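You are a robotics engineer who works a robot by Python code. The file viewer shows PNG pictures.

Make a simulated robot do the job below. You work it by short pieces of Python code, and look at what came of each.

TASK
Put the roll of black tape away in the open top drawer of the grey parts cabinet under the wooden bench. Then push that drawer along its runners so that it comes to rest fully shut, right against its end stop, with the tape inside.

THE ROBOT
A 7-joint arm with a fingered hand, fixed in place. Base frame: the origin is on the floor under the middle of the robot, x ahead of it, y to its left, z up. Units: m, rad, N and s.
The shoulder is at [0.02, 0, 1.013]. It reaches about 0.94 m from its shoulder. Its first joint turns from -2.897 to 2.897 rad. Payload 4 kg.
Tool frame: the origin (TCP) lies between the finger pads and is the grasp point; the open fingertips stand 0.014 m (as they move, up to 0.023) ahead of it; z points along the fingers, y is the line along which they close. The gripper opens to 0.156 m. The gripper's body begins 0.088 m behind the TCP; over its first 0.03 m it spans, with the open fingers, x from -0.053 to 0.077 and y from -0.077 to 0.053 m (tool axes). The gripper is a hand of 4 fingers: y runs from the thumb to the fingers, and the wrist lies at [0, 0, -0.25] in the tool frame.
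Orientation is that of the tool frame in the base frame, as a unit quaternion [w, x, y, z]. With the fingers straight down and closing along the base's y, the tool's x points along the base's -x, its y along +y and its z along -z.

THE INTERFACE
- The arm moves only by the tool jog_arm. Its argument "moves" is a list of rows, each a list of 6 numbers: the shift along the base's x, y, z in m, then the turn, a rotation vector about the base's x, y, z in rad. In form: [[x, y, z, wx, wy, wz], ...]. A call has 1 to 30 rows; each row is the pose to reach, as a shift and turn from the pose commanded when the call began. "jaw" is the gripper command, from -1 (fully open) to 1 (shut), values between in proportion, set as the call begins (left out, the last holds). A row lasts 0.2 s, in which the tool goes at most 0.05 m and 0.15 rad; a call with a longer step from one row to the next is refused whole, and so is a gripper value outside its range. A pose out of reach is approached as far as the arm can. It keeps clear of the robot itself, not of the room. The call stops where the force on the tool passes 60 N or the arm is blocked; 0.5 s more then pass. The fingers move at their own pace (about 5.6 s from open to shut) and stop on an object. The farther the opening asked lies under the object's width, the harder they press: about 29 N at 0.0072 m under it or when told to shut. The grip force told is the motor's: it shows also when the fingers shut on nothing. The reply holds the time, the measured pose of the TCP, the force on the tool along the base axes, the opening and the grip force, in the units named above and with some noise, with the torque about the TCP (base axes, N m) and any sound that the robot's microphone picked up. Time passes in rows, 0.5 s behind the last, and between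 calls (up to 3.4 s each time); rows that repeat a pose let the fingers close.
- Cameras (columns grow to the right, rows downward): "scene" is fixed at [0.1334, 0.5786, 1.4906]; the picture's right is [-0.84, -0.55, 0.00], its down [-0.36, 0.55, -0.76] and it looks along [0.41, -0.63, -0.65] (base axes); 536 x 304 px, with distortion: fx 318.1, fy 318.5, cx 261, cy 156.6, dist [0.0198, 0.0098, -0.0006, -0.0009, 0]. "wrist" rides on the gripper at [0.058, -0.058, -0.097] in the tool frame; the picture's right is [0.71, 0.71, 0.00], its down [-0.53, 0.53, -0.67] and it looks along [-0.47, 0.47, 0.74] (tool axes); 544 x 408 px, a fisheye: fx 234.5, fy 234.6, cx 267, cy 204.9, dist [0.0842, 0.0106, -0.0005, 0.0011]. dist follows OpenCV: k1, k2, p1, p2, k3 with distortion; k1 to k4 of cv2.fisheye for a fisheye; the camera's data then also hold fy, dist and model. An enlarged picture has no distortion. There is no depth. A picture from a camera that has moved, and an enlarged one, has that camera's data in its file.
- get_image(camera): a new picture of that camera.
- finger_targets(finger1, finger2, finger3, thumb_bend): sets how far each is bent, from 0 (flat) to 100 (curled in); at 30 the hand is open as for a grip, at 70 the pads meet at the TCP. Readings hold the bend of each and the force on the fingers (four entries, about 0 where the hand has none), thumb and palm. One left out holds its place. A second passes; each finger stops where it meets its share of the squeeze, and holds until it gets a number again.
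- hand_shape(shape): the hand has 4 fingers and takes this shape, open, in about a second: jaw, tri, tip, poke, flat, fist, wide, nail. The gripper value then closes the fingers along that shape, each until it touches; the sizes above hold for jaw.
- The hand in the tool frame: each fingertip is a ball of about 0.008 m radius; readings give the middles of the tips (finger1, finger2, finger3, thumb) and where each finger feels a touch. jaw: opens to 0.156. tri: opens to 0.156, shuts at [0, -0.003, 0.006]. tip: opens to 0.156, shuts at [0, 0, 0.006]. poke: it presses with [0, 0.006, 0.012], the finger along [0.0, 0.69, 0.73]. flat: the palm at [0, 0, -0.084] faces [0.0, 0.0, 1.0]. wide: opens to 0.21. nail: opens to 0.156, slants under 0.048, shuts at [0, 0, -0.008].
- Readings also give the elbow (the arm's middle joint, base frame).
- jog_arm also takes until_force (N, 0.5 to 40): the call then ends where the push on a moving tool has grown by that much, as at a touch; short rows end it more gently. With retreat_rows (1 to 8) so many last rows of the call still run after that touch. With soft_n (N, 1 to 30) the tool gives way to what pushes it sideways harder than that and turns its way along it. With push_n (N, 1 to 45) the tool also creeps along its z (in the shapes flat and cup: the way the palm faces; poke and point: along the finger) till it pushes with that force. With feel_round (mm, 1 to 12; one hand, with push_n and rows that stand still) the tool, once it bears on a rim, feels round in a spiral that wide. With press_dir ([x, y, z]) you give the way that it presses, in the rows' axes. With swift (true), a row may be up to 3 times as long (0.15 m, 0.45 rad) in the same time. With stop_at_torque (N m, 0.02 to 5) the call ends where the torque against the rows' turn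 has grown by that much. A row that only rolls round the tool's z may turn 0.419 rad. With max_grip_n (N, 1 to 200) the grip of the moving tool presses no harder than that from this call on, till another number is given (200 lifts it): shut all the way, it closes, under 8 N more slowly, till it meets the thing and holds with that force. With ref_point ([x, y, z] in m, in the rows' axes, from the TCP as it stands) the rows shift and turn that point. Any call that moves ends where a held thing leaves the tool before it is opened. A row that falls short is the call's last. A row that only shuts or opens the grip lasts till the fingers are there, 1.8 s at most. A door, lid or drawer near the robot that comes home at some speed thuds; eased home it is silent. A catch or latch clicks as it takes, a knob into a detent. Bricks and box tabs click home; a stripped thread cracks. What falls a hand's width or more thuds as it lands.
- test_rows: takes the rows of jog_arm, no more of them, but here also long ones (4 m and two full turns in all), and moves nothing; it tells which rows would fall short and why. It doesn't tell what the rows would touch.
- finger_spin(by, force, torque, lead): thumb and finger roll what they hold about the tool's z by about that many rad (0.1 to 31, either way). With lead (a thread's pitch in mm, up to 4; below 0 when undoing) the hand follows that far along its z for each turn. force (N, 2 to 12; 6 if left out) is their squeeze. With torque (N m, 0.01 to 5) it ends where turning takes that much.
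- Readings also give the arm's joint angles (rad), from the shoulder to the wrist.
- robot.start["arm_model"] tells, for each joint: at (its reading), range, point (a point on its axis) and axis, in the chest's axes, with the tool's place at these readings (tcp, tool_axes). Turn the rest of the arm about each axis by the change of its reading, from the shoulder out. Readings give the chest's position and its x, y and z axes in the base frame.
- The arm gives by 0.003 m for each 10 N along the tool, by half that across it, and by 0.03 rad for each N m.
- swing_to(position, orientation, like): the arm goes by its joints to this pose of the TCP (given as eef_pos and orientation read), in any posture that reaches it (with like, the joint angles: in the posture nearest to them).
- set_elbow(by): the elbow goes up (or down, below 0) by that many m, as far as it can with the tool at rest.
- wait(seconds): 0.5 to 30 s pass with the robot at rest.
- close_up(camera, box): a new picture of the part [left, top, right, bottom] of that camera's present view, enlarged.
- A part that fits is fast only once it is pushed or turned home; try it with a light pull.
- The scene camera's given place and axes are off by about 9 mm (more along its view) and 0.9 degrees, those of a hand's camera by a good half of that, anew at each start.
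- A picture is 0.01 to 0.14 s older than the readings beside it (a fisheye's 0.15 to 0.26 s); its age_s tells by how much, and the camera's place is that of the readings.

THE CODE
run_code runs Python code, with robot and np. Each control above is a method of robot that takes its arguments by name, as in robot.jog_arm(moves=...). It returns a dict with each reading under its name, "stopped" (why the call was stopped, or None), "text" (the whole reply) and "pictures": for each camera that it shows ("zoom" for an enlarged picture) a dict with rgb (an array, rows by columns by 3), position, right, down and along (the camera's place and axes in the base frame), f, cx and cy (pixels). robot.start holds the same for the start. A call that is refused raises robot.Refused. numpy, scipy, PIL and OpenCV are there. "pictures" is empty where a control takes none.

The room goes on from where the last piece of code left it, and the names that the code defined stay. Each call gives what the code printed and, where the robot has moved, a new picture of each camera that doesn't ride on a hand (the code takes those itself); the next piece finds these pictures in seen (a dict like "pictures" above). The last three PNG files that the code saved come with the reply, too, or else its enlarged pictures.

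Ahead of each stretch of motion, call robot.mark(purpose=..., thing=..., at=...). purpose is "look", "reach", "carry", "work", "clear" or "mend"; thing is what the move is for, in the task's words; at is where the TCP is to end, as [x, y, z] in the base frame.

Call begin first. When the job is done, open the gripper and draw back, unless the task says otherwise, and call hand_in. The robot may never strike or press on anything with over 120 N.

Request:
begin()

```text
The code runs in /workdir/runs/start0.
clock: 0.0
eef_pos: [0.4818, -0.0411, 1.1105]
orientation: [0.001, 0.0, 1.0, 0.001]
ft_force: [-0.3, 0.3, -0.5]
torque: [-0.02, 0.02, -0.02]
gripper_width: 0.1559
grasp_force: 0.1
shape: jaw
bend: [30.0, 30.0, 30.0, 30.0]
finger forces: [0.0, 0.0, 0.1, 0.1, 0.0, 0.1]
fingertips: [[0.0862, 0.0, 0.0054], [-0.0001, 0.0867, 0.006], [-0.0859, 0.0001, 0.0058], [-0.0002, -0.0858, 0.0067]]
joint angles: [-2.065, -0.552, -1.663, 1.382, 2.59, -1.682, 1.887]
elbow: [0.1339, -0.1354, 1.2869]
chest position: [0.0008, 0.0005, 1.0137]
chest axes: [[1.0, 0.0004, 0.0], [-0.0004, 1.0, 0.0], [0.0, 0.0, 1.0]]
at 0 s; pictures: scene
```

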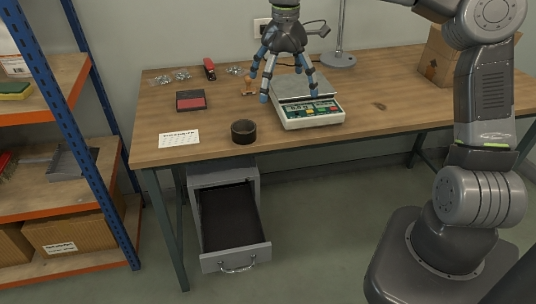

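```python
from PIL import Image
import json
print({k:(v if k!='pictures' else None) for k,v in robot.start.items()})
def save(p,name,scale=1):
    im=Image.fromarray(p['rgb'])
    if scale!=1: im=im.resize((int(im.width*scale),int(im.height*scale)),Image.LANCZOS)
    im.save(name)
def meta(p): return {k:v for k,v in p.items() if k!='rgb'}
S0=robot.get_image(camera='scene')['pictures']['scene']; print(meta(S0)); save(S0,'s0.png',2.5)
W0=robot.get_image(camera='wrist')['pictures']['wrist']; print(meta(W0)); save(W0,'w0.png',2)
r=robot.close_up(camera='scene',box=[160,130,320,290]); Z0=r['pictures']['zoom']; print(meta(Z0), Z0['rgb'].shape); save(Z0,'z0.png')
```

```text
{'stopped': None, 'text': 'clock: 0.0\neef_pos: [0.4818, -0.0411, 1.1105]\norientation: [0.001, 0.0, 1.0, 0.001]\nft_force: [-0.3, 0.3, -0.5]\ntorque: [-0.02, 0.02, -0.02]\ngripper_width: 0.1559\ngrasp_force: 0.1\nshape: jaw\nbend: [30.0, 30.0, 30.0, 30.0]\nfinger forces: [0.0, 0.0, 0.1, 0.1, 0.0, 0.1]\nfingertips: [[0.0862, 0.0, 0.0054], [-0.0001, 0.0867, 0.006], [-0.0859, 0.0001, 0.0058], [-0.0002, -0.0858, 0.0067]]\njoint angles: [-2.065, -0.552, -1.663, 1.382, 2.59, -1.682, 1.887]\nelbow: [0.1339, -0.1354, 1.2869]\nchest position: [0.0008, 0.0005, 1.0137]\nchest axes: [[1.0, 0.0004, 0.0], [-0.0004, 1.0, 0.0], [0.0, 0.0, 1.0]]', 'clock': 0.0, 'eef_pos': [0.4818, -0.0411, 1.1105], 'orientation': [0.001, 0.0, 1.0, 0.001], 'ft_force': [-0.3, 0.3, -0.5], 'torque': [-0.02, 0.02, -0.02], 'gripper_width': 0.1559, 'grasp_force': 0.1, 'shape': 'jaw', 'bend': [30.0, 30.0, 30.0, 30.0], 'finger forces': [0.0, 0.0, 0.1, 0.1, 0.0, 0.1], 'fingertips': [[0.0862, 0.0, 0.0054], [-0.0001, 0.0867, 0.006], [-0.0859, 0.0001, 0.0058], [-0.0002, -0.0858, 0.0067]], 'joint angles': [-2.065, -0.552, -1.663, 1.382, 2.59, -1.682, 1.887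], 'elbow': [0.1339, -0.1354, 1.2869], 'chest position': [0.0008, 0.0005, 1.0137], 'chest axes': [[1.0, 0.0004, 0.0], [-0.0004, 1.0, 0.0], [0.0, 0.0, 1.0]], 'pictures': None, 'arm_model': {'at': [-2.06455, -0.55083, -1.6633, 1.38178, 2.58972, -1.68302, 1.88688], 'range': [[-2.86234, 2.86234], [-1.46608, 2.05949], [-2.56563, 2.56563], [0.03491, 2.56563], [-2.86234, 2.86234], [-2.00713, 0.95993], [-3.00197, 3.00197]], 'point': [[0.02, 0.0, -0.1647], [0.02, 0.0, 0.0], [0.0442, -0.045, 0.0833], [0.1348, -0.1351, 0.2757], [0.2476, -0.1188, 0.3204], [0.4816, -0.0423, 0.3483], [0.4816, -0.0423, 0.2783]], 'axis': [[0.0, 0.0, -1.0], [-0.8806, -0.4739, 0.0], [0.248, -0.4608, 0.8521], [-0.3207, 0.791, 0.5211], [0.9445, 0.3088, 0.1126], [0.3107, -0.9505, -0.0002], [0.0005, 0.0003, -1.0]], 'slides': [False, False, False, False, False, False, False], 'tcp': [0.4817, -0.0422, 0.0979], 'tool_axes': [[-1.0, 0.0, -0.0005], [0.0, 1.0, 0.0003], [0.0005, 0.0003, -1.0]]}}
{'position': array([0.1334, 0.5786, 1.4906]), 'right': array([-0.8375, -0.5464,  0.    ]), 'down': array([-0.3577,  0.5482, -0.756 ]), 'along': array([ 0.4131, -0.6331, -0.6546]), 'f': 318.1, 'cx': 261.0, 'cy': 156.6, 'fy': 318.5, 'dist': array([ 0.0198,  0.0098, -0.0006, -0.0009,  0.    ]), 'model': 'radial', 'age_s': 0.02}
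{'position': array([ 0.4237, -0.1007,  1.2063]), 'right': array([-0.7071,  0.7071, -0.0009]), 'down': array([0.5254, 0.5263, 0.6687]), 'along': array([ 0.4733,  0.4724, -0.7436]), 'f': 234.5, 'cx': 267.0, 'cy': 204.9, 'fy': 234.6, 'dist': array([ 0.0842,  0.0106, -0.0005,  0.0011]), 'model': 'fisheye', 'age_s': 0.186}
{'position': array([0.1334, 0.5786, 1.4906]), 'right': array([-0.8375, -0.5464,  0.    ]), 'down': array([-0.3577,  0.5482, -0.756 ]), 'along': array([ 0.4131, -0.6331, -0.6546]), 'f': 611.5, 'cx': 307.9, 'cy': 50.9, 'age_s': 0.02} (306, 536, 3)
at 0 s; pictures: s0.png, w0.png, z0.png
```

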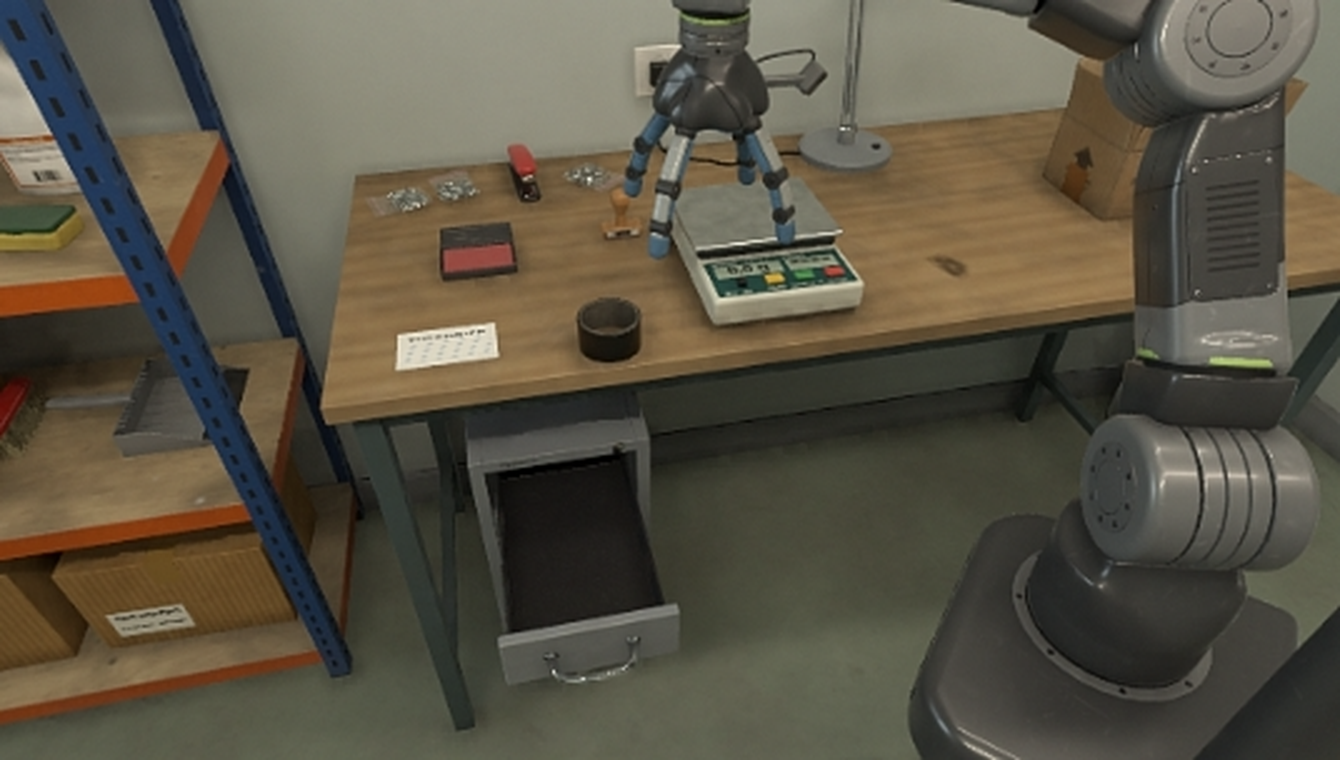

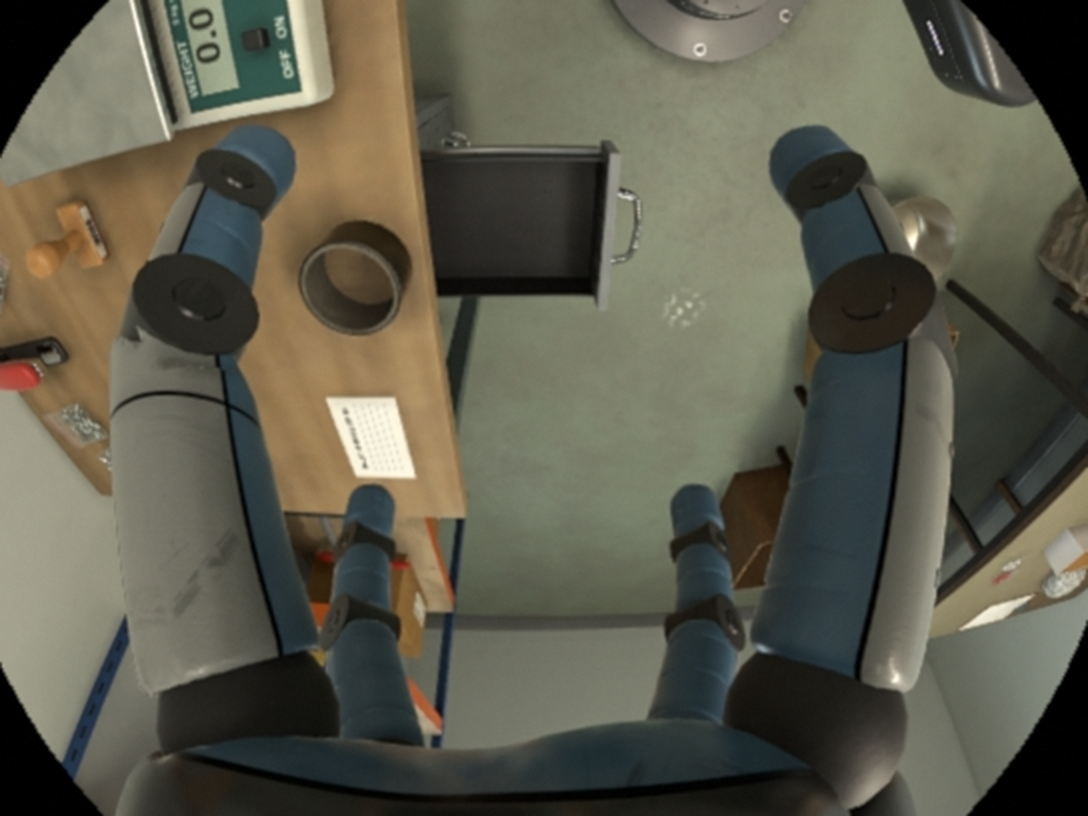

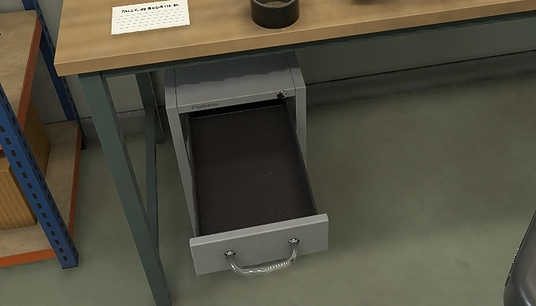

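```python
import cv2
def zoom(cam,box,name,scale=2):
    p=robot.close_up(camera=cam,box=box)['pictures']['zoom']; save(p,name,scale); print(name,meta(p),p['rgb'].shape); return p
ZS1=zoom('scene',[180,160,290,280],'zs1.png')
ZW1=zoom('wrist',[200,50,340,170],'zw1.png')
ZW2=zoom('wrist',[135,95,225,180],'zw2.png')
```

```text
zs1.png {'position': array([0.1334, 0.5786, 1.4906]), 'right': array([-0.8375, -0.5464,  0.    ]), 'down': array([-0.3577,  0.5482, -0.756 ]), 'along': array([ 0.4131, -0.6331, -0.6546]), 'f': 815.6, 'cx': 334.3, 'cy': -8.9, 'age_s': 0.02} (306, 536, 3)
zw1.png {'position': array([ 0.4237, -0.1007,  1.2063]), 'right': array([-0.7071,  0.7071, -0.0009]), 'down': array([0.5254, 0.5263, 0.6687]), 'along': array([ 0.4733,  0.4724, -0.7436]), 'f': 792.5, 'cx': 259.5, 'cy': 632.8, 'age_s': 0.186} (544, 544, 3)
zw2.png {'position': array([ 0.4237, -0.1007,  1.2063]), 'right': array([-0.7071,  0.7071, -0.0009]), 'down': array([0.5254, 0.5263, 0.6687]), 'along': array([ 0.4733,  0.4724, -0.7436]), 'f': 1161.2, 'cx': 753.9, 'cy': 648.0, 'age_s': 0.186} (544, 544, 3)
at 0 s; pictures: zs1.png, zw1.png, zw2.png
```

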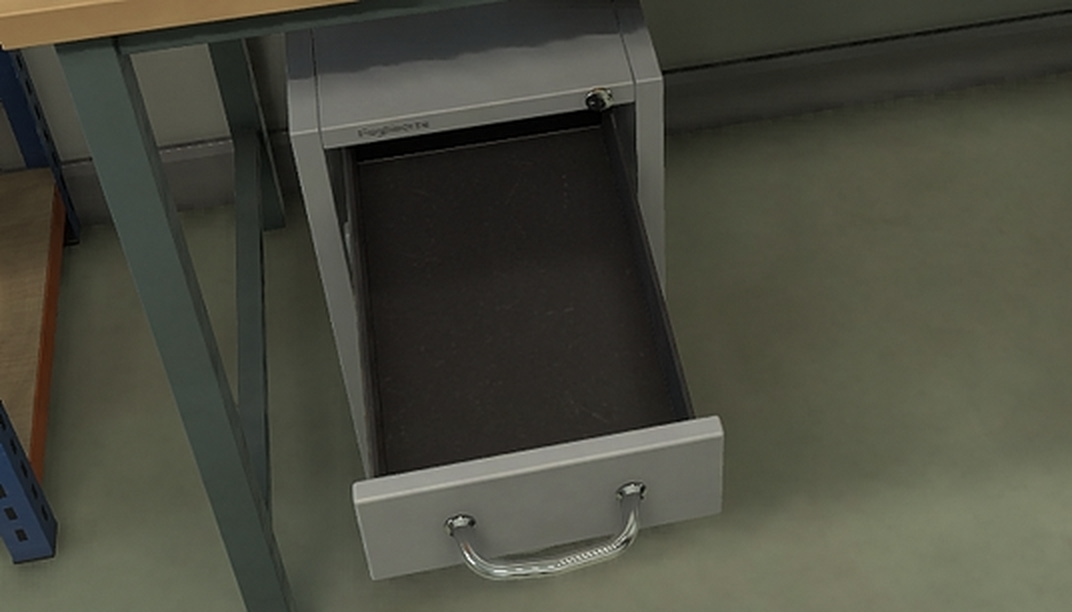

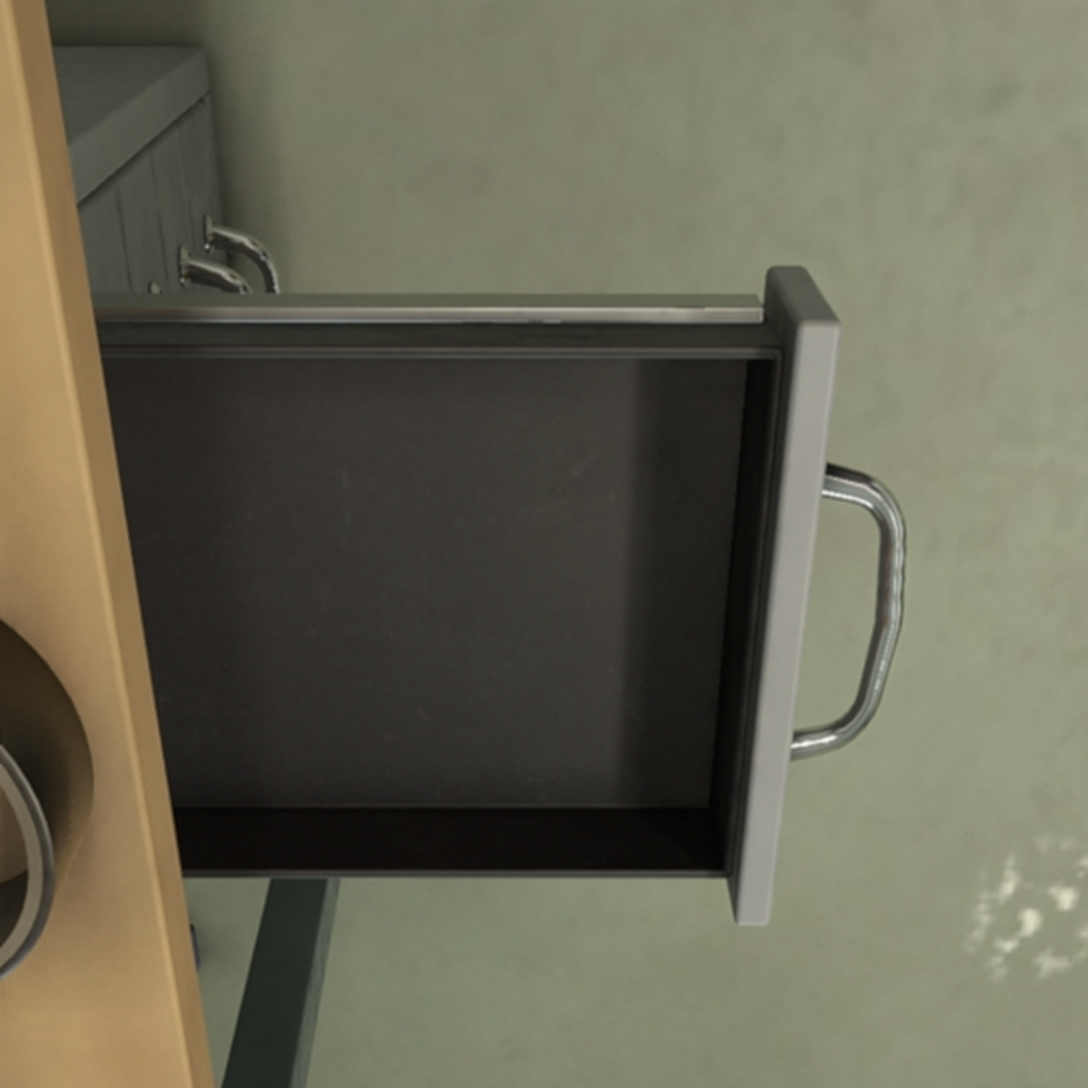

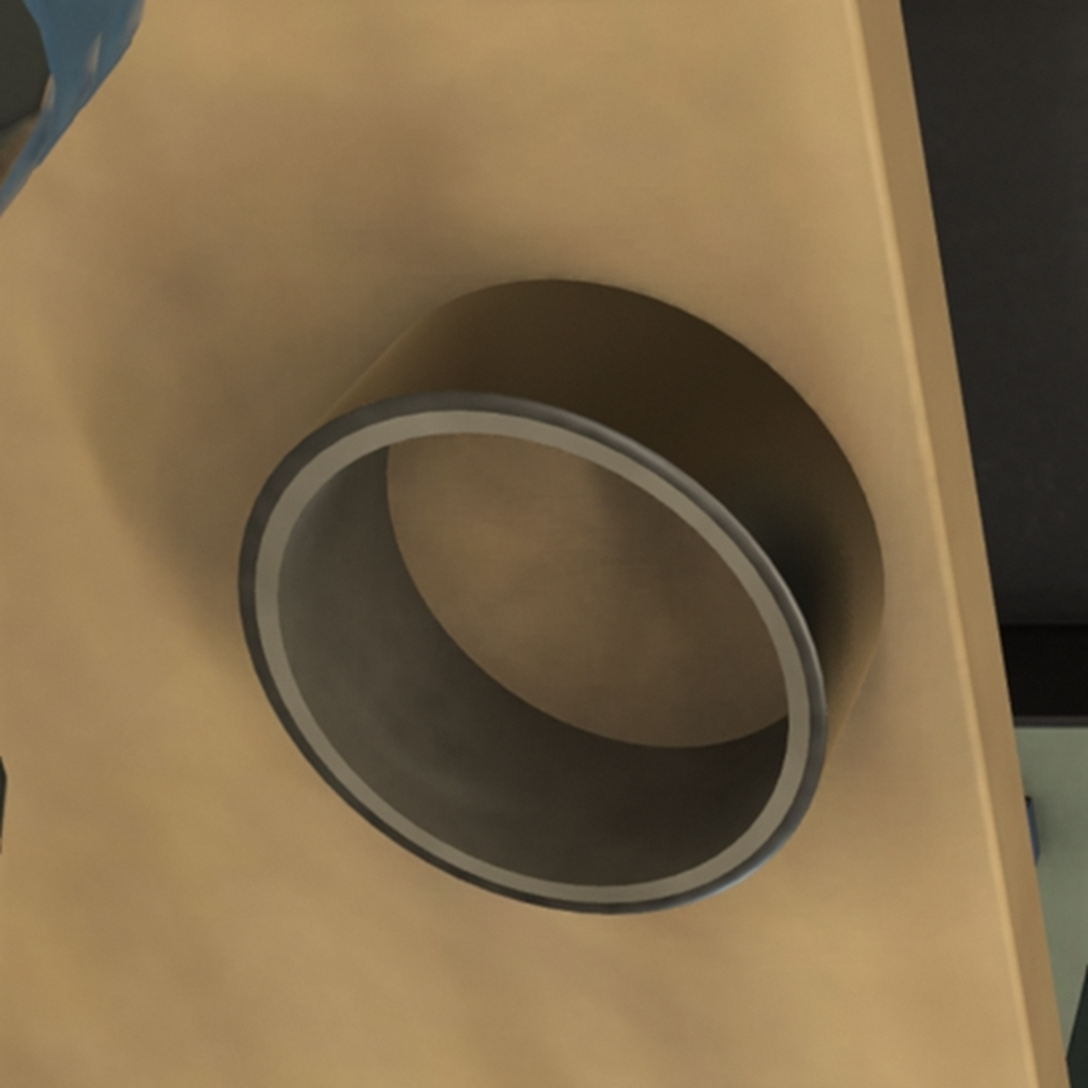

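```python
ZS2=zoom('scene',[200,108,288,158],'zs2.png')
ZS3=zoom('scene',[120,115,220,175],'zs3.png')
ZW3=zoom('wrist',[140,180,250,275],'zw3.png')
```

```text
zs2.png {'position': array([0.1334, 0.5786, 1.4906]), 'right': array([-0.8375, -0.5464,  0.    ]), 'down': array([-0.3577,  0.5482, -0.756 ]), 'along': array([ 0.4131, -0.6331, -0.6546]), 'f': 1939.1, 'cx': 371.5, 'cy': 296.6, 'age_s': 0.02} (306, 536, 3)
zs3.png {'position': array([0.1334, 0.5786, 1.4906]), 'right': array([-0.8375, -0.5464,  0.    ]), 'down': array([-0.3577,  0.5482, -0.756 ]), 'along': array([ 0.4131, -0.6331, -0.6546]), 'f': 1628.8, 'cx': 731.7, 'cy': 212.3, 'age_s': 0.02} (306, 536, 3)
zw3.png {'position': array([ 0.4237, -0.1007,  1.2063]), 'right': array([-0.7071,  0.7071, -0.0009]), 'down': array([0.5254, 0.5263, 0.6687]), 'along': array([ 0.4733,  0.4724, -0.7436]), 'f': 1034.0, 'cx': 618.9, 'cy': 160.4, 'age_s': 0.186} (544, 544, 3)
at 0 s; pictures: zs2.png, zs3.png, zw3.png
```

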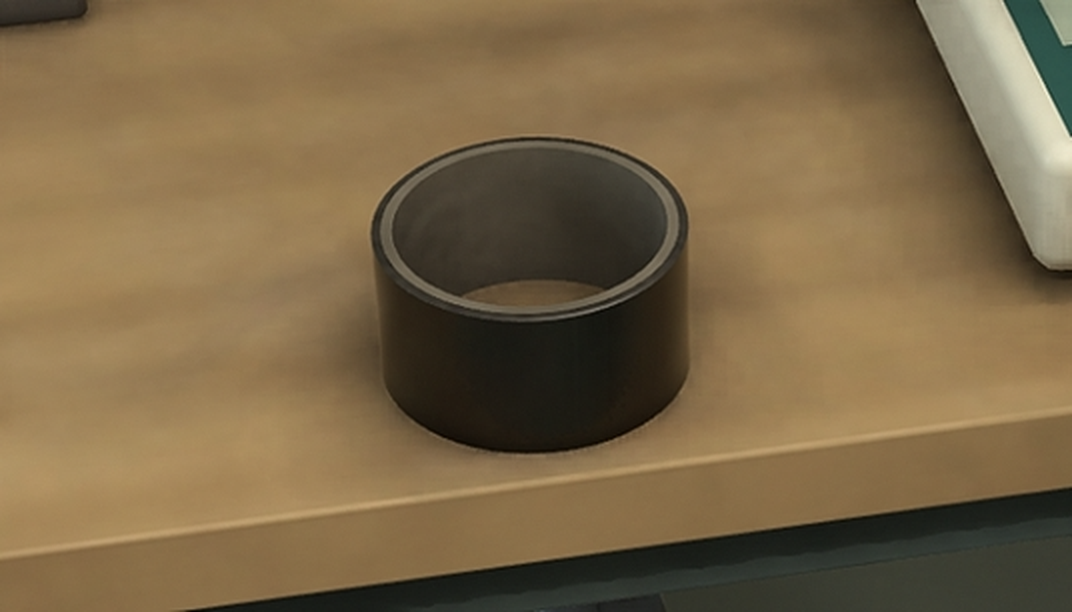

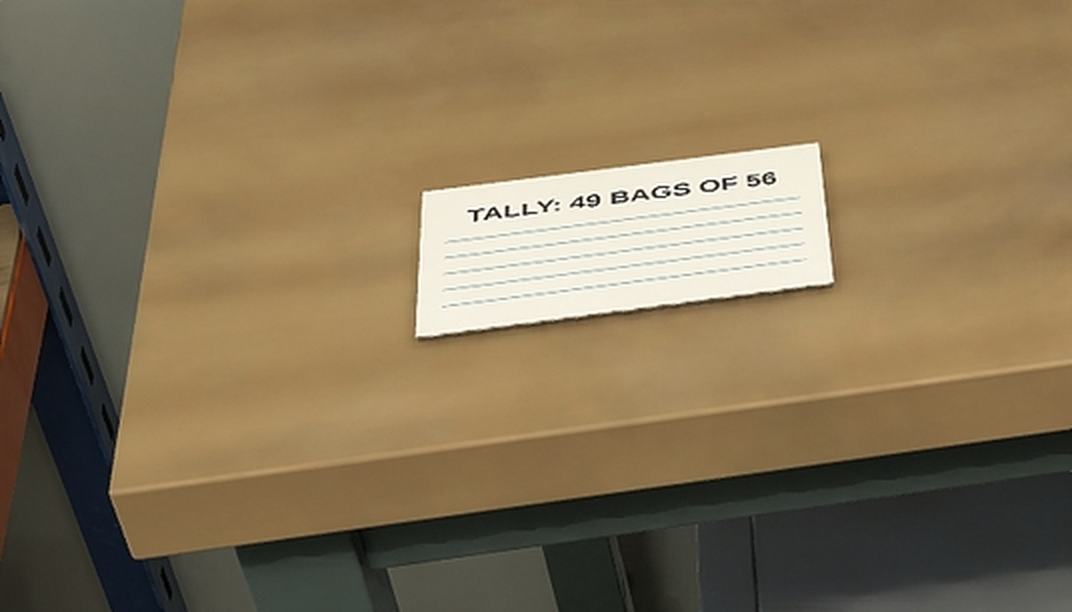

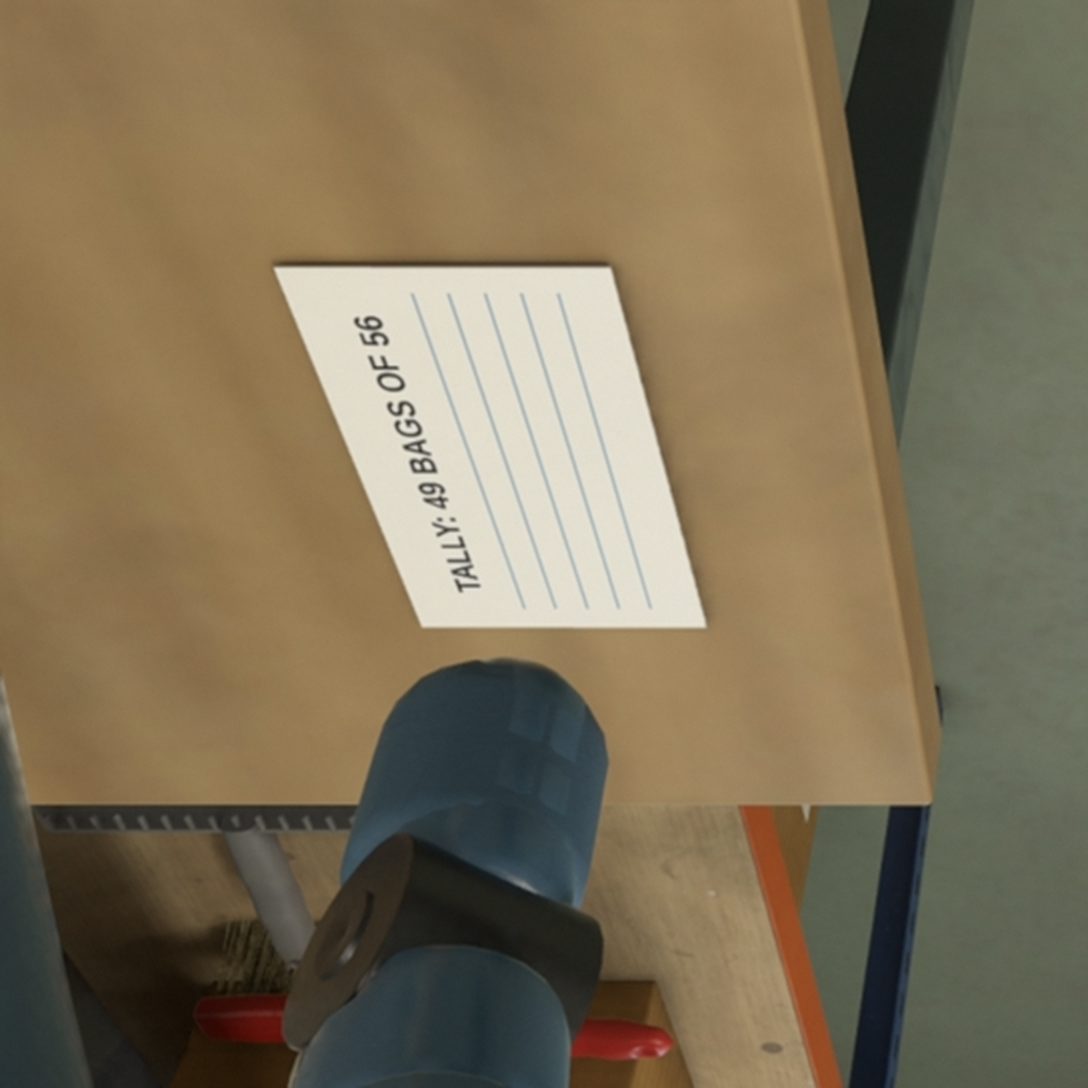

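```python
ZS4=zoom('scene',[192,228,282,279],'zs4.png')
ZS5=zoom('scene',[240,55,330,110],'zs5.png')
ZS6=zoom('scene',[180,155,270,206],'zs6.png')
```

```text
zs4.png {'position': array([0.1334, 0.5786, 1.4906]), 'right': array([-0.8375, -0.5464,  0.    ]), 'down': array([-0.3577,  0.5482, -0.756 ]), 'along': array([ 0.4131, -0.6331, -0.6546]), 'f': 1898.6, 'cx': 410.4, 'cy': -423.1, 'age_s': 0.02} (306, 536, 3)
zs5.png {'position': array([0.1334, 0.5786, 1.4906]), 'right': array([-0.8375, -0.5464,  0.    ]), 'down': array([-0.3577,  0.5482, -0.756 ]), 'along': array([ 0.4131, -0.6331, -0.6546]), 'f': 1779.1, 'cx': 133.7, 'cy': 566.0, 'age_s': 0.02} (306, 536, 3)
zs6.png {'position': array([0.1334, 0.5786, 1.4906]), 'right': array([-0.8375, -0.5464,  0.    ]), 'down': array([-0.3577,  0.5482, -0.756 ]), 'along': array([ 0.4131, -0.6331, -0.6546]), 'f': 1898.6, 'cx': 482.4, 'cy': 10.7, 'age_s': 0.02} (306, 536, 3)
at 0 s; pictures: zs4.png, zs5.png, zs6.png
```

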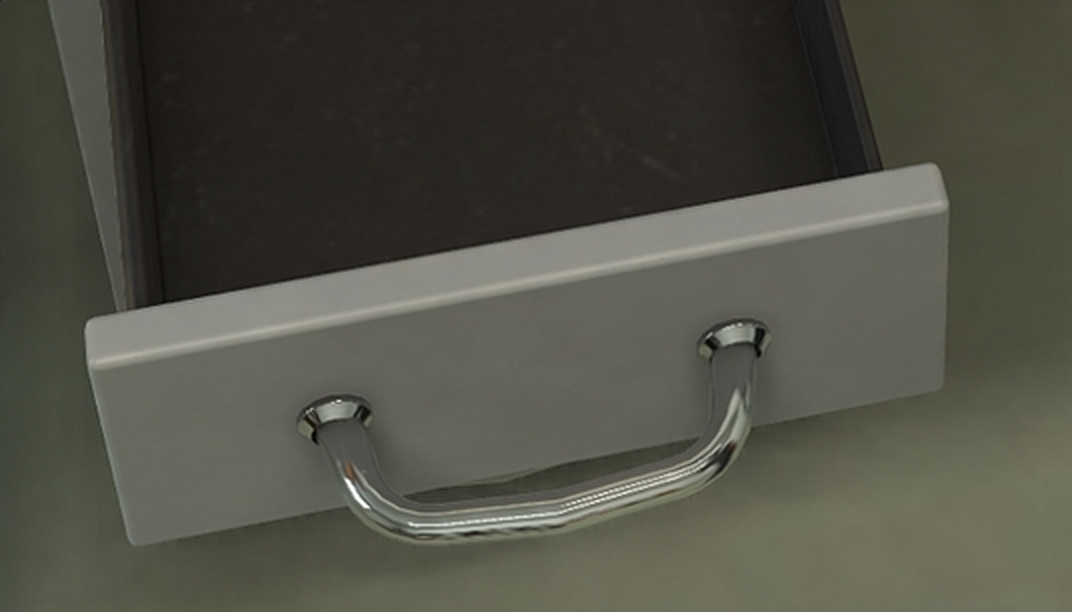

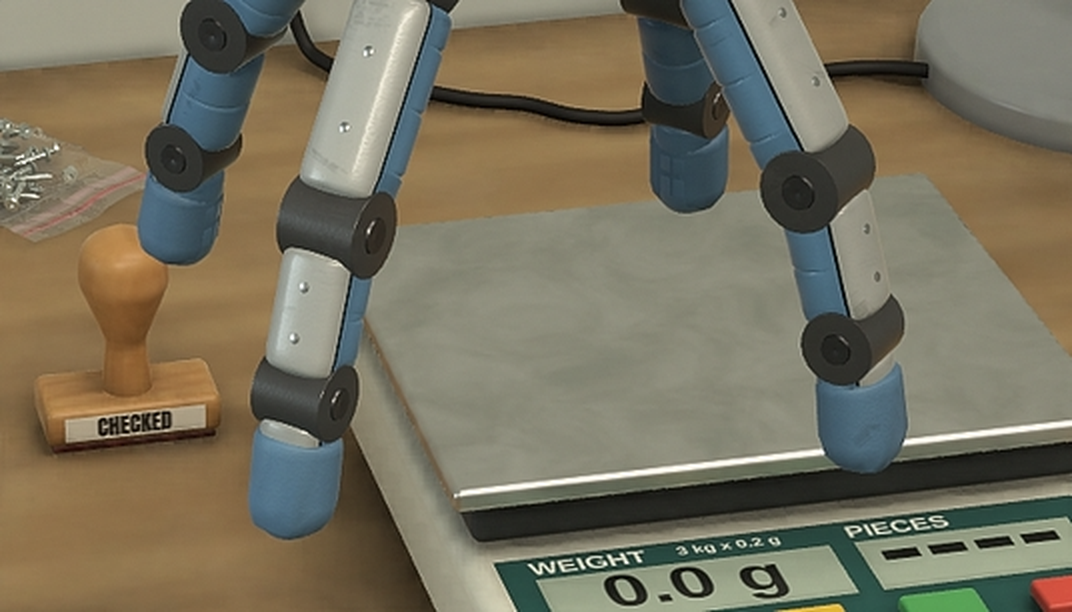

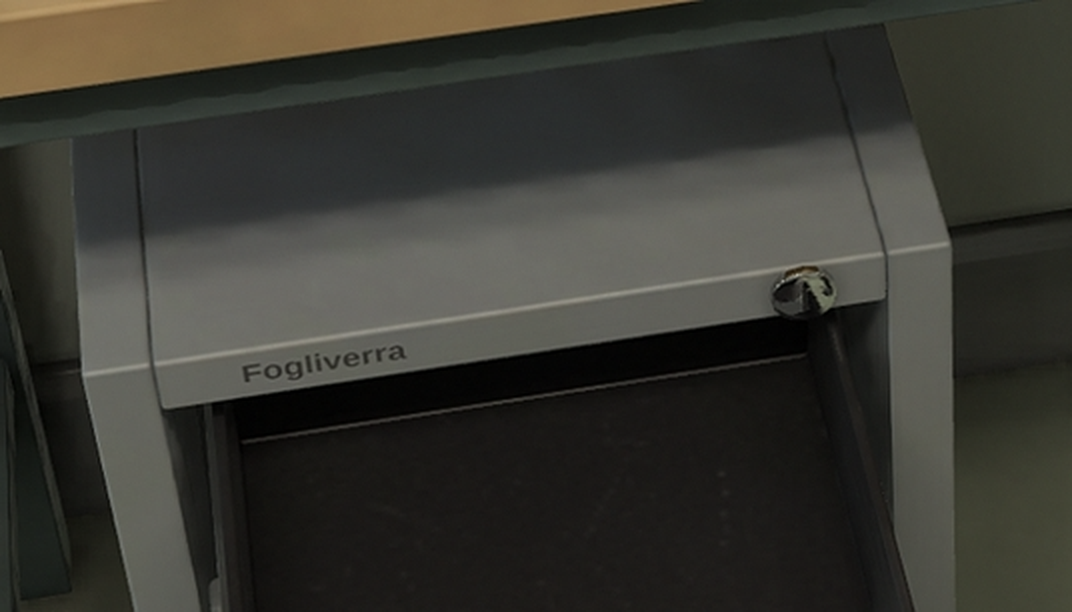

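```python
from scipy.spatial.transform import Rotation as Rot
from scipy.optimize import least_squares
np.set_printoptions(precision=4,suppress=True)
def Rq(q): return Rot.from_quat([q[1],q[2],q[3],q[0]])
def camR(p):
    M=np.array([p['right'],p['down'],p['along']]).T
    U,_,Vt=np.linalg.svd(M); return U@Vt
def pose(p,c):
    R=camR(p); return np.array(p['position'])+R@c[:3], R@Rot.from_rotvec(c[3:]).as_matrix()
def proj(p,X,c=np.zeros(6),s=2):
    o,R=pose(p,c); x=(np.atleast_2d(X)-o)@R
    uv=np.c_[p['f']*x[:,0]/x[:,2]+p['cx'],p['f']*x[:,1]/x[:,2]+p['cy']]
    return np.squeeze((uv+0.5)*s-0.5)
def ray(p,uv,c=np.zeros(6),s=2):
    o,R=pose(p,c); u=(np.array(uv,float)+0.5)/s-0.5
    d=R@np.array([(u[0]-p['cx'])/p['f'],(u[1]-p['cy'])/p['f'],1]); return o,d/np.linalg.norm(d)
def tri(rays):
    A=sum(np.eye(3)-np.outer(d,d) for o,d in rays); b=sum((np.eye(3)-np.outer(d,d))@o for o,d in rays)
    X=np.linalg.solve(A,b); return X,[float(np.linalg.norm(np.cross(X-o,d))) for o,d in rays]
def onz(p,uv,z,c=np.zeros(6),s=2):
    o,d=ray(p,uv,c,s); return o+d*(z-o[2])/d[2]
M={'cTL':[(ZS3,(422,191)),(ZW3,(422,627))],'cTR':[(ZS3,(818,143)),(ZW3,(274,267))],'cBR':[(ZS3,(834,284)),(ZW3,(611,267))],'cBL':[(ZS3,(415,337)),(ZW3,(706,628))],
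'bc':[(ZS3,(111,492)),(ZW3,(928,803))],
'dLB':[(ZS4,(86,320)),(ZW1,(737,924))],'dLF':[(ZS4,(91,368)),(ZW1,(770,924))],'dRB':[(ZS4,(935,163)),(ZW1,(800,322))],'dRF':[(ZS4,(948,205)),(ZW1,(839,322))],'dRFb':[(ZS4,(943,388)),(ZW1,(805,266))]}
X0={}
for k,v in M.items():
    X0[k],e=tri([ray(p,uv) for p,uv in v]); print(k,X0[k],np.round(e,4))
st=robot.start; Rt=Rq(st['orientation']).as_matrix(); tips=np.array(st['eef_pos'])+np.array(st['fingertips'])@Rt.T
print(tips); print(proj(ZS5,tips))
```

```text
cTL [0.8841 0.0492 0.8509] [0.0016 0.0016]
cTR [ 0.7927 -0.0406  0.8523] [0.0012 0.0012]
cBR [0.7386 0.0131 0.8521] [0.0008 0.0008]
cBL [0.8302 0.1031 0.8508] [0.0012 0.0012]
bc [0.8558 0.1996 0.8463] [0.0014 0.0014]
dLB [0.6054 0.2147 0.5918] [0.0002 0.0002]
dLF [0.595  0.2248 0.5917] [0.0004 0.0004]
dRB [0.4415 0.051  0.5944] [0.0012 0.0012]
dRF [0.4319 0.0604 0.594 ] [0.0015 0.0015]
dRFb [0.4311 0.0604 0.5026] [0.0014 0.0014]
[[ 0.3956 -0.0411  1.1049]
 [ 0.4819  0.0456  1.1047]
 [ 0.5677 -0.041   1.1049]
 [ 0.482  -0.1269  1.1036]]
[[830.214  461.8108]
 [264.8223 526.0794]
 [159.2332 254.2979]
 [662.255  209.5598]]
at 0 s; pictures: none, as the robot has not moved
```

```python
tipuv=np.array([(863,436),(294,500),(179,232),(688,181)])
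keys=list(M)
def res(x):
    cs,cw=x[:6],x[6:12]; P=dict(zip(keys,x[12:].reshape(-1,3))); r=[]
    r+=list(cs[:3]/np.array([.005,.005,.008]))+list(cs[3:]/0.009)+list(cw[:3]/0.003)+list(cw[3:]/0.0055)
    for k in keys:
        (p1,u1),(p2,u2)=M[k]
        r+=list((proj(p1,P[k],cs)-u1)/3)+list((proj(p2,P[k],cw)-u2)/2.5)
    r+=list(((proj(ZS5,tips,cs)-tipuv)/5).ravel())
    zc=[P[k][2] for k in ['cTL','cTR','cBR','cBL']]; r+=list((zc-np.mean(zc))/0.0003)
    zc=[P[k][2] for k in ['dLB','dLF','dRB','dRF']]; r+=list((zc-np.mean(zc))/0.0005)
    return np.array(r)
x=least_squares(res,np.r_[np.zeros(12),np.concatenate([X0[k] for k in keys])]); cs,cw=x.x[:6],x.x[6:12]; P=dict(zip(keys,x.x[12:].reshape(-1,3)))
print(x.cost,cs,cw)
for k in keys: print(k,P[k])
# tape rim points
rimS=[(372,232),(689,222),(530,136),(530,321),(420,162),(640,160),(425,296),(640,290)]
rimW=[(238,590),(460,391),(828,715),(610,913),(330,420),(700,485),(350,808),(770,858)]
botS=[(530,451),(440,432),(630,426)]
botW=[(555,279),(700,318),(800,397),(884,580)]
def rest(x):
    c=x[:2]; r=x[2]; zt=x[3]; zb=x[4]
    return [np.linalg.norm(onz(ZS2,u,zt,cs)[:2]-c)-r for u in rimS[:4]]+[np.linalg.norm(onz(ZW2,u,zt,cw)[:2]-c)-r for u in rimW]+[np.linalg.norm(onz(ZS2,u,zb,cs)[:2]-c)-r for u in botS]+[np.linalg.norm(onz(ZW2,u,zb,cw)[:2]-c)-r for u in botW]
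t=least_squares(rest,[.6,-.1,.045,.9,.85]); print(t.x,t.fun)
# drawer
u=P['dLF']-P['dRF']; print('front dir',np.degrees(np.arctan2(u[1],u[0])),np.linalg.norm(u))
for a,b in [((105,352),(778,352)),((185,875),(725,875))]:
    A,B=onz(ZW1,a,.58,cw),onz(ZW1,b,.58,cw); print(A,B,np.degrees(np.arctan2(*(B-A)[1::-1])))
```

```text
2.252069843950242 [-0.0041  0.0021  0.0045 -0.0029 -0.0023  0.0022] [-0.0003  0.0006  0.0017 -0.0034  0.0001 -0.0003]
cTL [0.8901 0.0528 0.8466]
cTR [ 0.7993 -0.0378  0.8466]
cBR [0.7446 0.0166 0.8466]
cBL [0.8358 0.1071 0.8466]
bc [0.8603 0.2038 0.8435]
dLB [0.6098 0.2197 0.588 ]
dLF [0.5993 0.2298 0.588 ]
dRB [0.4457 0.0552 0.5881]
dRF [0.4361 0.0647 0.588 ]
dRFb [0.4355 0.0648 0.4964]
[ 0.6412 -0.0866  0.0418  0.8894  0.8473] [ 0.0002 -0.0005 -0.0002 -0.0003 -0.     -0.0001  0.0002 -0.0003 -0.
  0.      0.0002 -0.0001  0.0003  0.0001 -0.0011  0.0005  0.0006  0.0003
  0.0002]
front dir 45.32012340817919 0.2321902184079663
[ 0.6235 -0.1071  0.58  ] [0.457  0.0592 0.58  ] 135.03015385530324
[0.7665 0.0351 0.58  ] [0.6002 0.2011 0.58  ] 135.04795301173485
at 0 s; pictures: none, as the robot has not moved
```

```python
A_=np.array([1,-1,0])/np.sqrt(2); B_=np.array([1,1,0])/np.sqrt(2); Z_=np.array([0,0,1.]); F=np.array([A_,B_,Z_])
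def ab(X): return np.asarray(X)@F.T
def xy(Y): return np.asarray(Y)@F
def onpl(p,uv,i,val,c,s=2):
    o,d=ray(p,uv,c,s); o=ab(o); d=ab(d); return o+d*(val-o[i])/d[i]
for k in keys: print(k,ab(P[k]))
print('tape',ab([*t.x[:2],t.x[3]]))
print('wall top right at front',onpl(ZW1,(780,347),0,.277,cw),onpl(ZW1,(778,359),0,.277,cw))
print('wall top left at front',onpl(ZW1,(727,871),0,.277,cw),onpl(ZW1,(728,878),0,.277,cw))
for b in [.560,.565,.570]: print('floor corner L',onpl(ZW1,(710,806),1,b,cw))
for z in [.50,.51,.52,.53]:
    print(z,'wrist floor L',onpl(ZW1,(710,806),2,z,cw),'scene floor L',onpl(ZS4,(163,295),2,z,cs),onpl(ZS6,(242,441),2,z,cs),'R',onpl(ZS4,(836,172),2,z,cs),onpl(ZS6,(806,352),2,z,cs))
for z in [.60,.61,.62,.63]:
    print(z,'cab top',onpl(ZS6,(84,375),2,z,cs),onpl(ZS6,(153,365),2,z,cs),onpl(ZS6,(886,253),2,z,cs),onpl(ZS6,(950,244),2,z,cs))
for z in [.588,.592]:print(z,'lintel bottom',onpl(ZS6,(163,408),2,z,cs),onpl(ZS6,(885,298),2,z,cs))
print('cab floor corner',onpl(ZW1,(203,48),2,0,cw))
X,e=tri([ray(ZS4,(565,510),cs),ray(ZW1,(888,620),cw)]); print('handle mid',ab(X),e)
print('bench edge',onpl(ZW1,(25,0),2,.845,cw),onpl(ZW1,(195,1085),2,.845,cw),onpl(ZS2,(0,557),2,.845,cs),onpl(ZS2,(1070,412),2,.845,cs))
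print('bench under',onpl(ZS3,(134,558),0,.464,cs))
print('scale corner',onpl(ZS2,(1045,268),2,.85,cs))
g=ZS1['rgb'].astype(float)/255; Image.fromarray((np.clip(g**0.5*1.2,0,1)*255).astype('uint8')).resize((1072,612),Image.LANCZOS).save('g.png')
ZS7=zoom('scene',[230,65,355,140],'zs7.png')
```

```text
cTL [0.592  0.6667 0.8466]
cTR [0.592  0.5385 0.8466]
cBR [0.5148 0.5383 0.8466]
cBL [0.5153 0.6667 0.8466]
bc [0.4642 0.7524 0.8435]
dLB [0.2759 0.5865 0.588 ]
dLF [0.2613 0.5862 0.588 ]
dRB [0.2761 0.3543 0.5881]
dRF [0.2626 0.3541 0.588 ]
dRFb [0.2621 0.3538 0.4964]
tape [0.5146 0.3922 0.8894]
wall top right at front [0.277  0.369  0.5542] [0.277  0.3733 0.5521]
wall top left at front [0.277  0.5815 0.5487] [0.277  0.5821 0.554 ]
floor corner L [0.2846 0.56   0.5278]
floor corner L [0.2833 0.565  0.5176]
floor corner L [0.282  0.57   0.5073]
0.5 wrist floor L [0.2811 0.5736 0.5   ] scene floor L [0.3371 0.5718 0.5   ] [0.6304 0.5719 0.5   ] R [0.3372 0.3694 0.5   ] [0.6317 0.3706 0.5   ]
0.51 wrist floor L [0.2824 0.5687 0.51  ] scene floor L [0.3305 0.5711 0.51  ] [0.6209 0.5712 0.51  ] R [0.3306 0.3708 0.51  ] [0.6222 0.372  0.51  ]
0.52 wrist floor L [0.2836 0.5638 0.52  ] scene floor L [0.324  0.5705 0.52  ] [0.6113 0.5706 0.52  ] R [0.3241 0.3722 0.52  ] [0.6126 0.3733 0.52  ]
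0.53 wrist floor L [0.2849 0.5589 0.53  ] scene floor L [0.3174 0.5698 0.53  ] [0.6018 0.5699 0.53  ] R [0.3175 0.3736 0.53  ] [0.603  0.3747 0.53  ]
0.6 cab top [0.5743 0.6132 0.6   ] [0.5742 0.5912 0.6   ] [0.5753 0.3505 0.6   ] [0.5751 0.3288 0.6   ]
0.61 cab top [0.5643 0.612  0.61  ] [0.5642 0.5903 0.61  ] [0.5653 0.3522 0.61  ] [0.5651 0.3308 0.61  ]
0.62 cab top [0.5543 0.6108 0.62  ] [0.5542 0.5893 0.62  ] [0.5553 0.354  0.62  ] [0.5551 0.3329 0.62  ]
0.63 cab top [0.5443 0.6096 0.63  ] [0.5442 0.5884 0.63  ] [0.5453 0.3558 0.63  ] [0.545  0.3349 0.63  ]
0.588 lintel bottom [0.5662 0.5901 0.588 ] [0.5665 0.3527 0.588 ]
0.592 lintel bottom [0.5622 0.5898 0.592 ] [0.5626 0.3534 0.592 ]
cab floor corner [0.5637 0.3274 0.    ]
handle mid [0.2201 0.4693 0.545 ] [0.0008024920331372216, 0.00080249203313726]
bench edge [0.4595 0.2523 0.845 ] [0.4616 0.4885 0.845 ] [0.4623 0.54   0.845 ] [0.4626 0.2578 0.845 ]
bench under [0.464  0.7528 0.8172]
scale corner [0.5198 0.2493 0.85  ]
zs7.png {'position': array([0.1334, 0.5786, 1.4906]), 'right': array([-0.8375, -0.5464,  0.    ]), 'down': array([-0.3577,  0.5482, -0.756 ]), 'along': array([ 0.4131, -0.6331, -0.6546]), 'f': 1303.8, 'cx': 139.0, 'cy': 374.0, 'age_s': 0.02} (306, 536, 3)
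at 0 s; pictures: g.png, zs7.png
```

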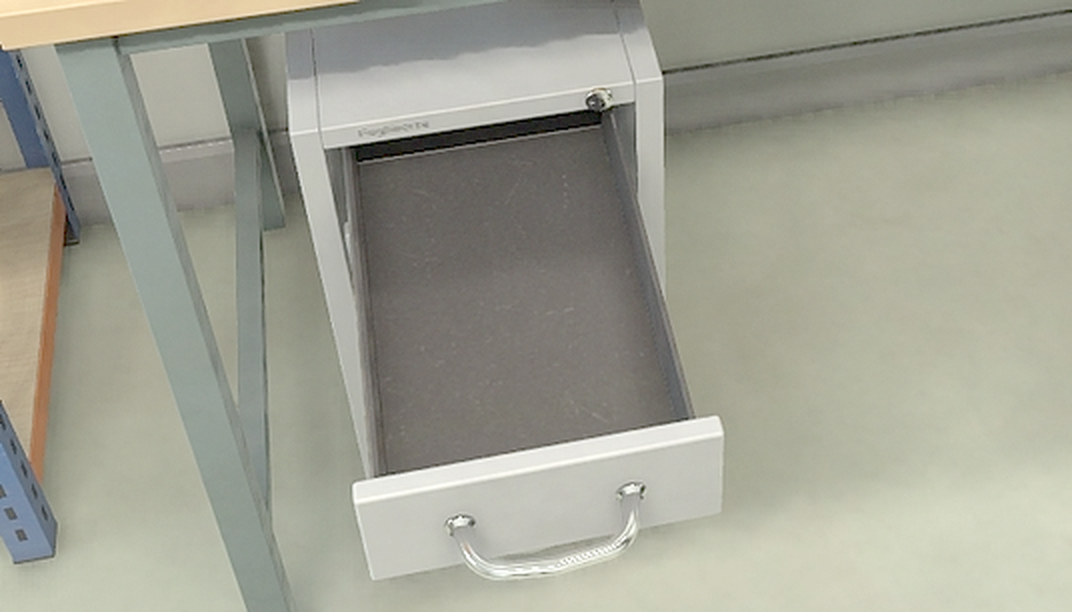

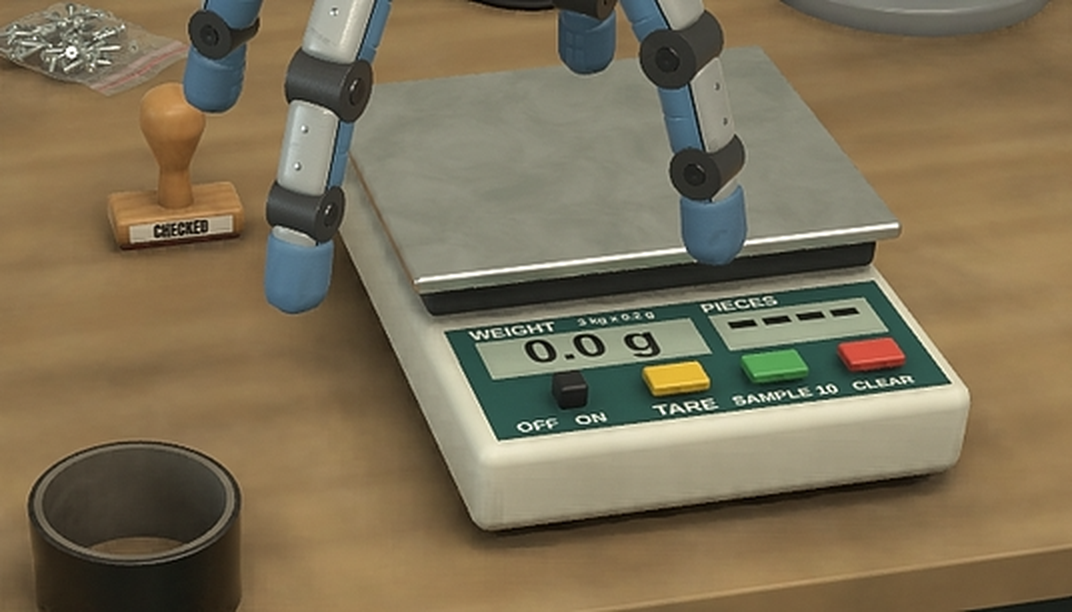

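```python
cmdP=np.array(st['eef_pos']); R0=Rot.from_quat([0,1,0,0]); cmdR=R0
def row(p,R): return [*(np.asarray(p)-cmdP),*(R*cmdR.inv()).as_rotvec()]
def tilt(deg):  # fingers lean from straight down toward +a
    return Rot.from_rotvec(-B_*np.radians(deg))*R0
print(ab(tilt(50).as_matrix()[:,2]))
wps=[((.5146,.3922,.95),0),((.5146,.3922,.876),0),((.5146,.3922,.92),0),((.365,.47,.90),0),((.365,.47,.70),0),((.365,.47,.535),0),((.36,.47,.64),0),((.25,.47,.66),25),((.20,.47,.60),50),((.23,.47,.568),50),((.35,.47,.568),50),((.45,.47,.568),50),((.57,.47,.568),50)]
r=robot.test_rows(moves=[row(xy(p),tilt(d)) for p,d in wps]); print(r['text'])
```

```text
[ 0.766   0.     -0.6428]
would fall short: row 8, 9, 10, 11, 12, 13 (row 8: joint 1, 7 at its end (1 is at the shoulder); short by 0.017 m and 0.07 rad; another posture of the arm reaches the last pose)
fingertips at the last pose, as now bent (base frame): [[0.668, -0.09, 0.518], [0.754, -0.004, 0.518], [0.809, -0.06, 0.611], [0.723, -0.146, 0.611]]
at 0 s; pictures: scene
```

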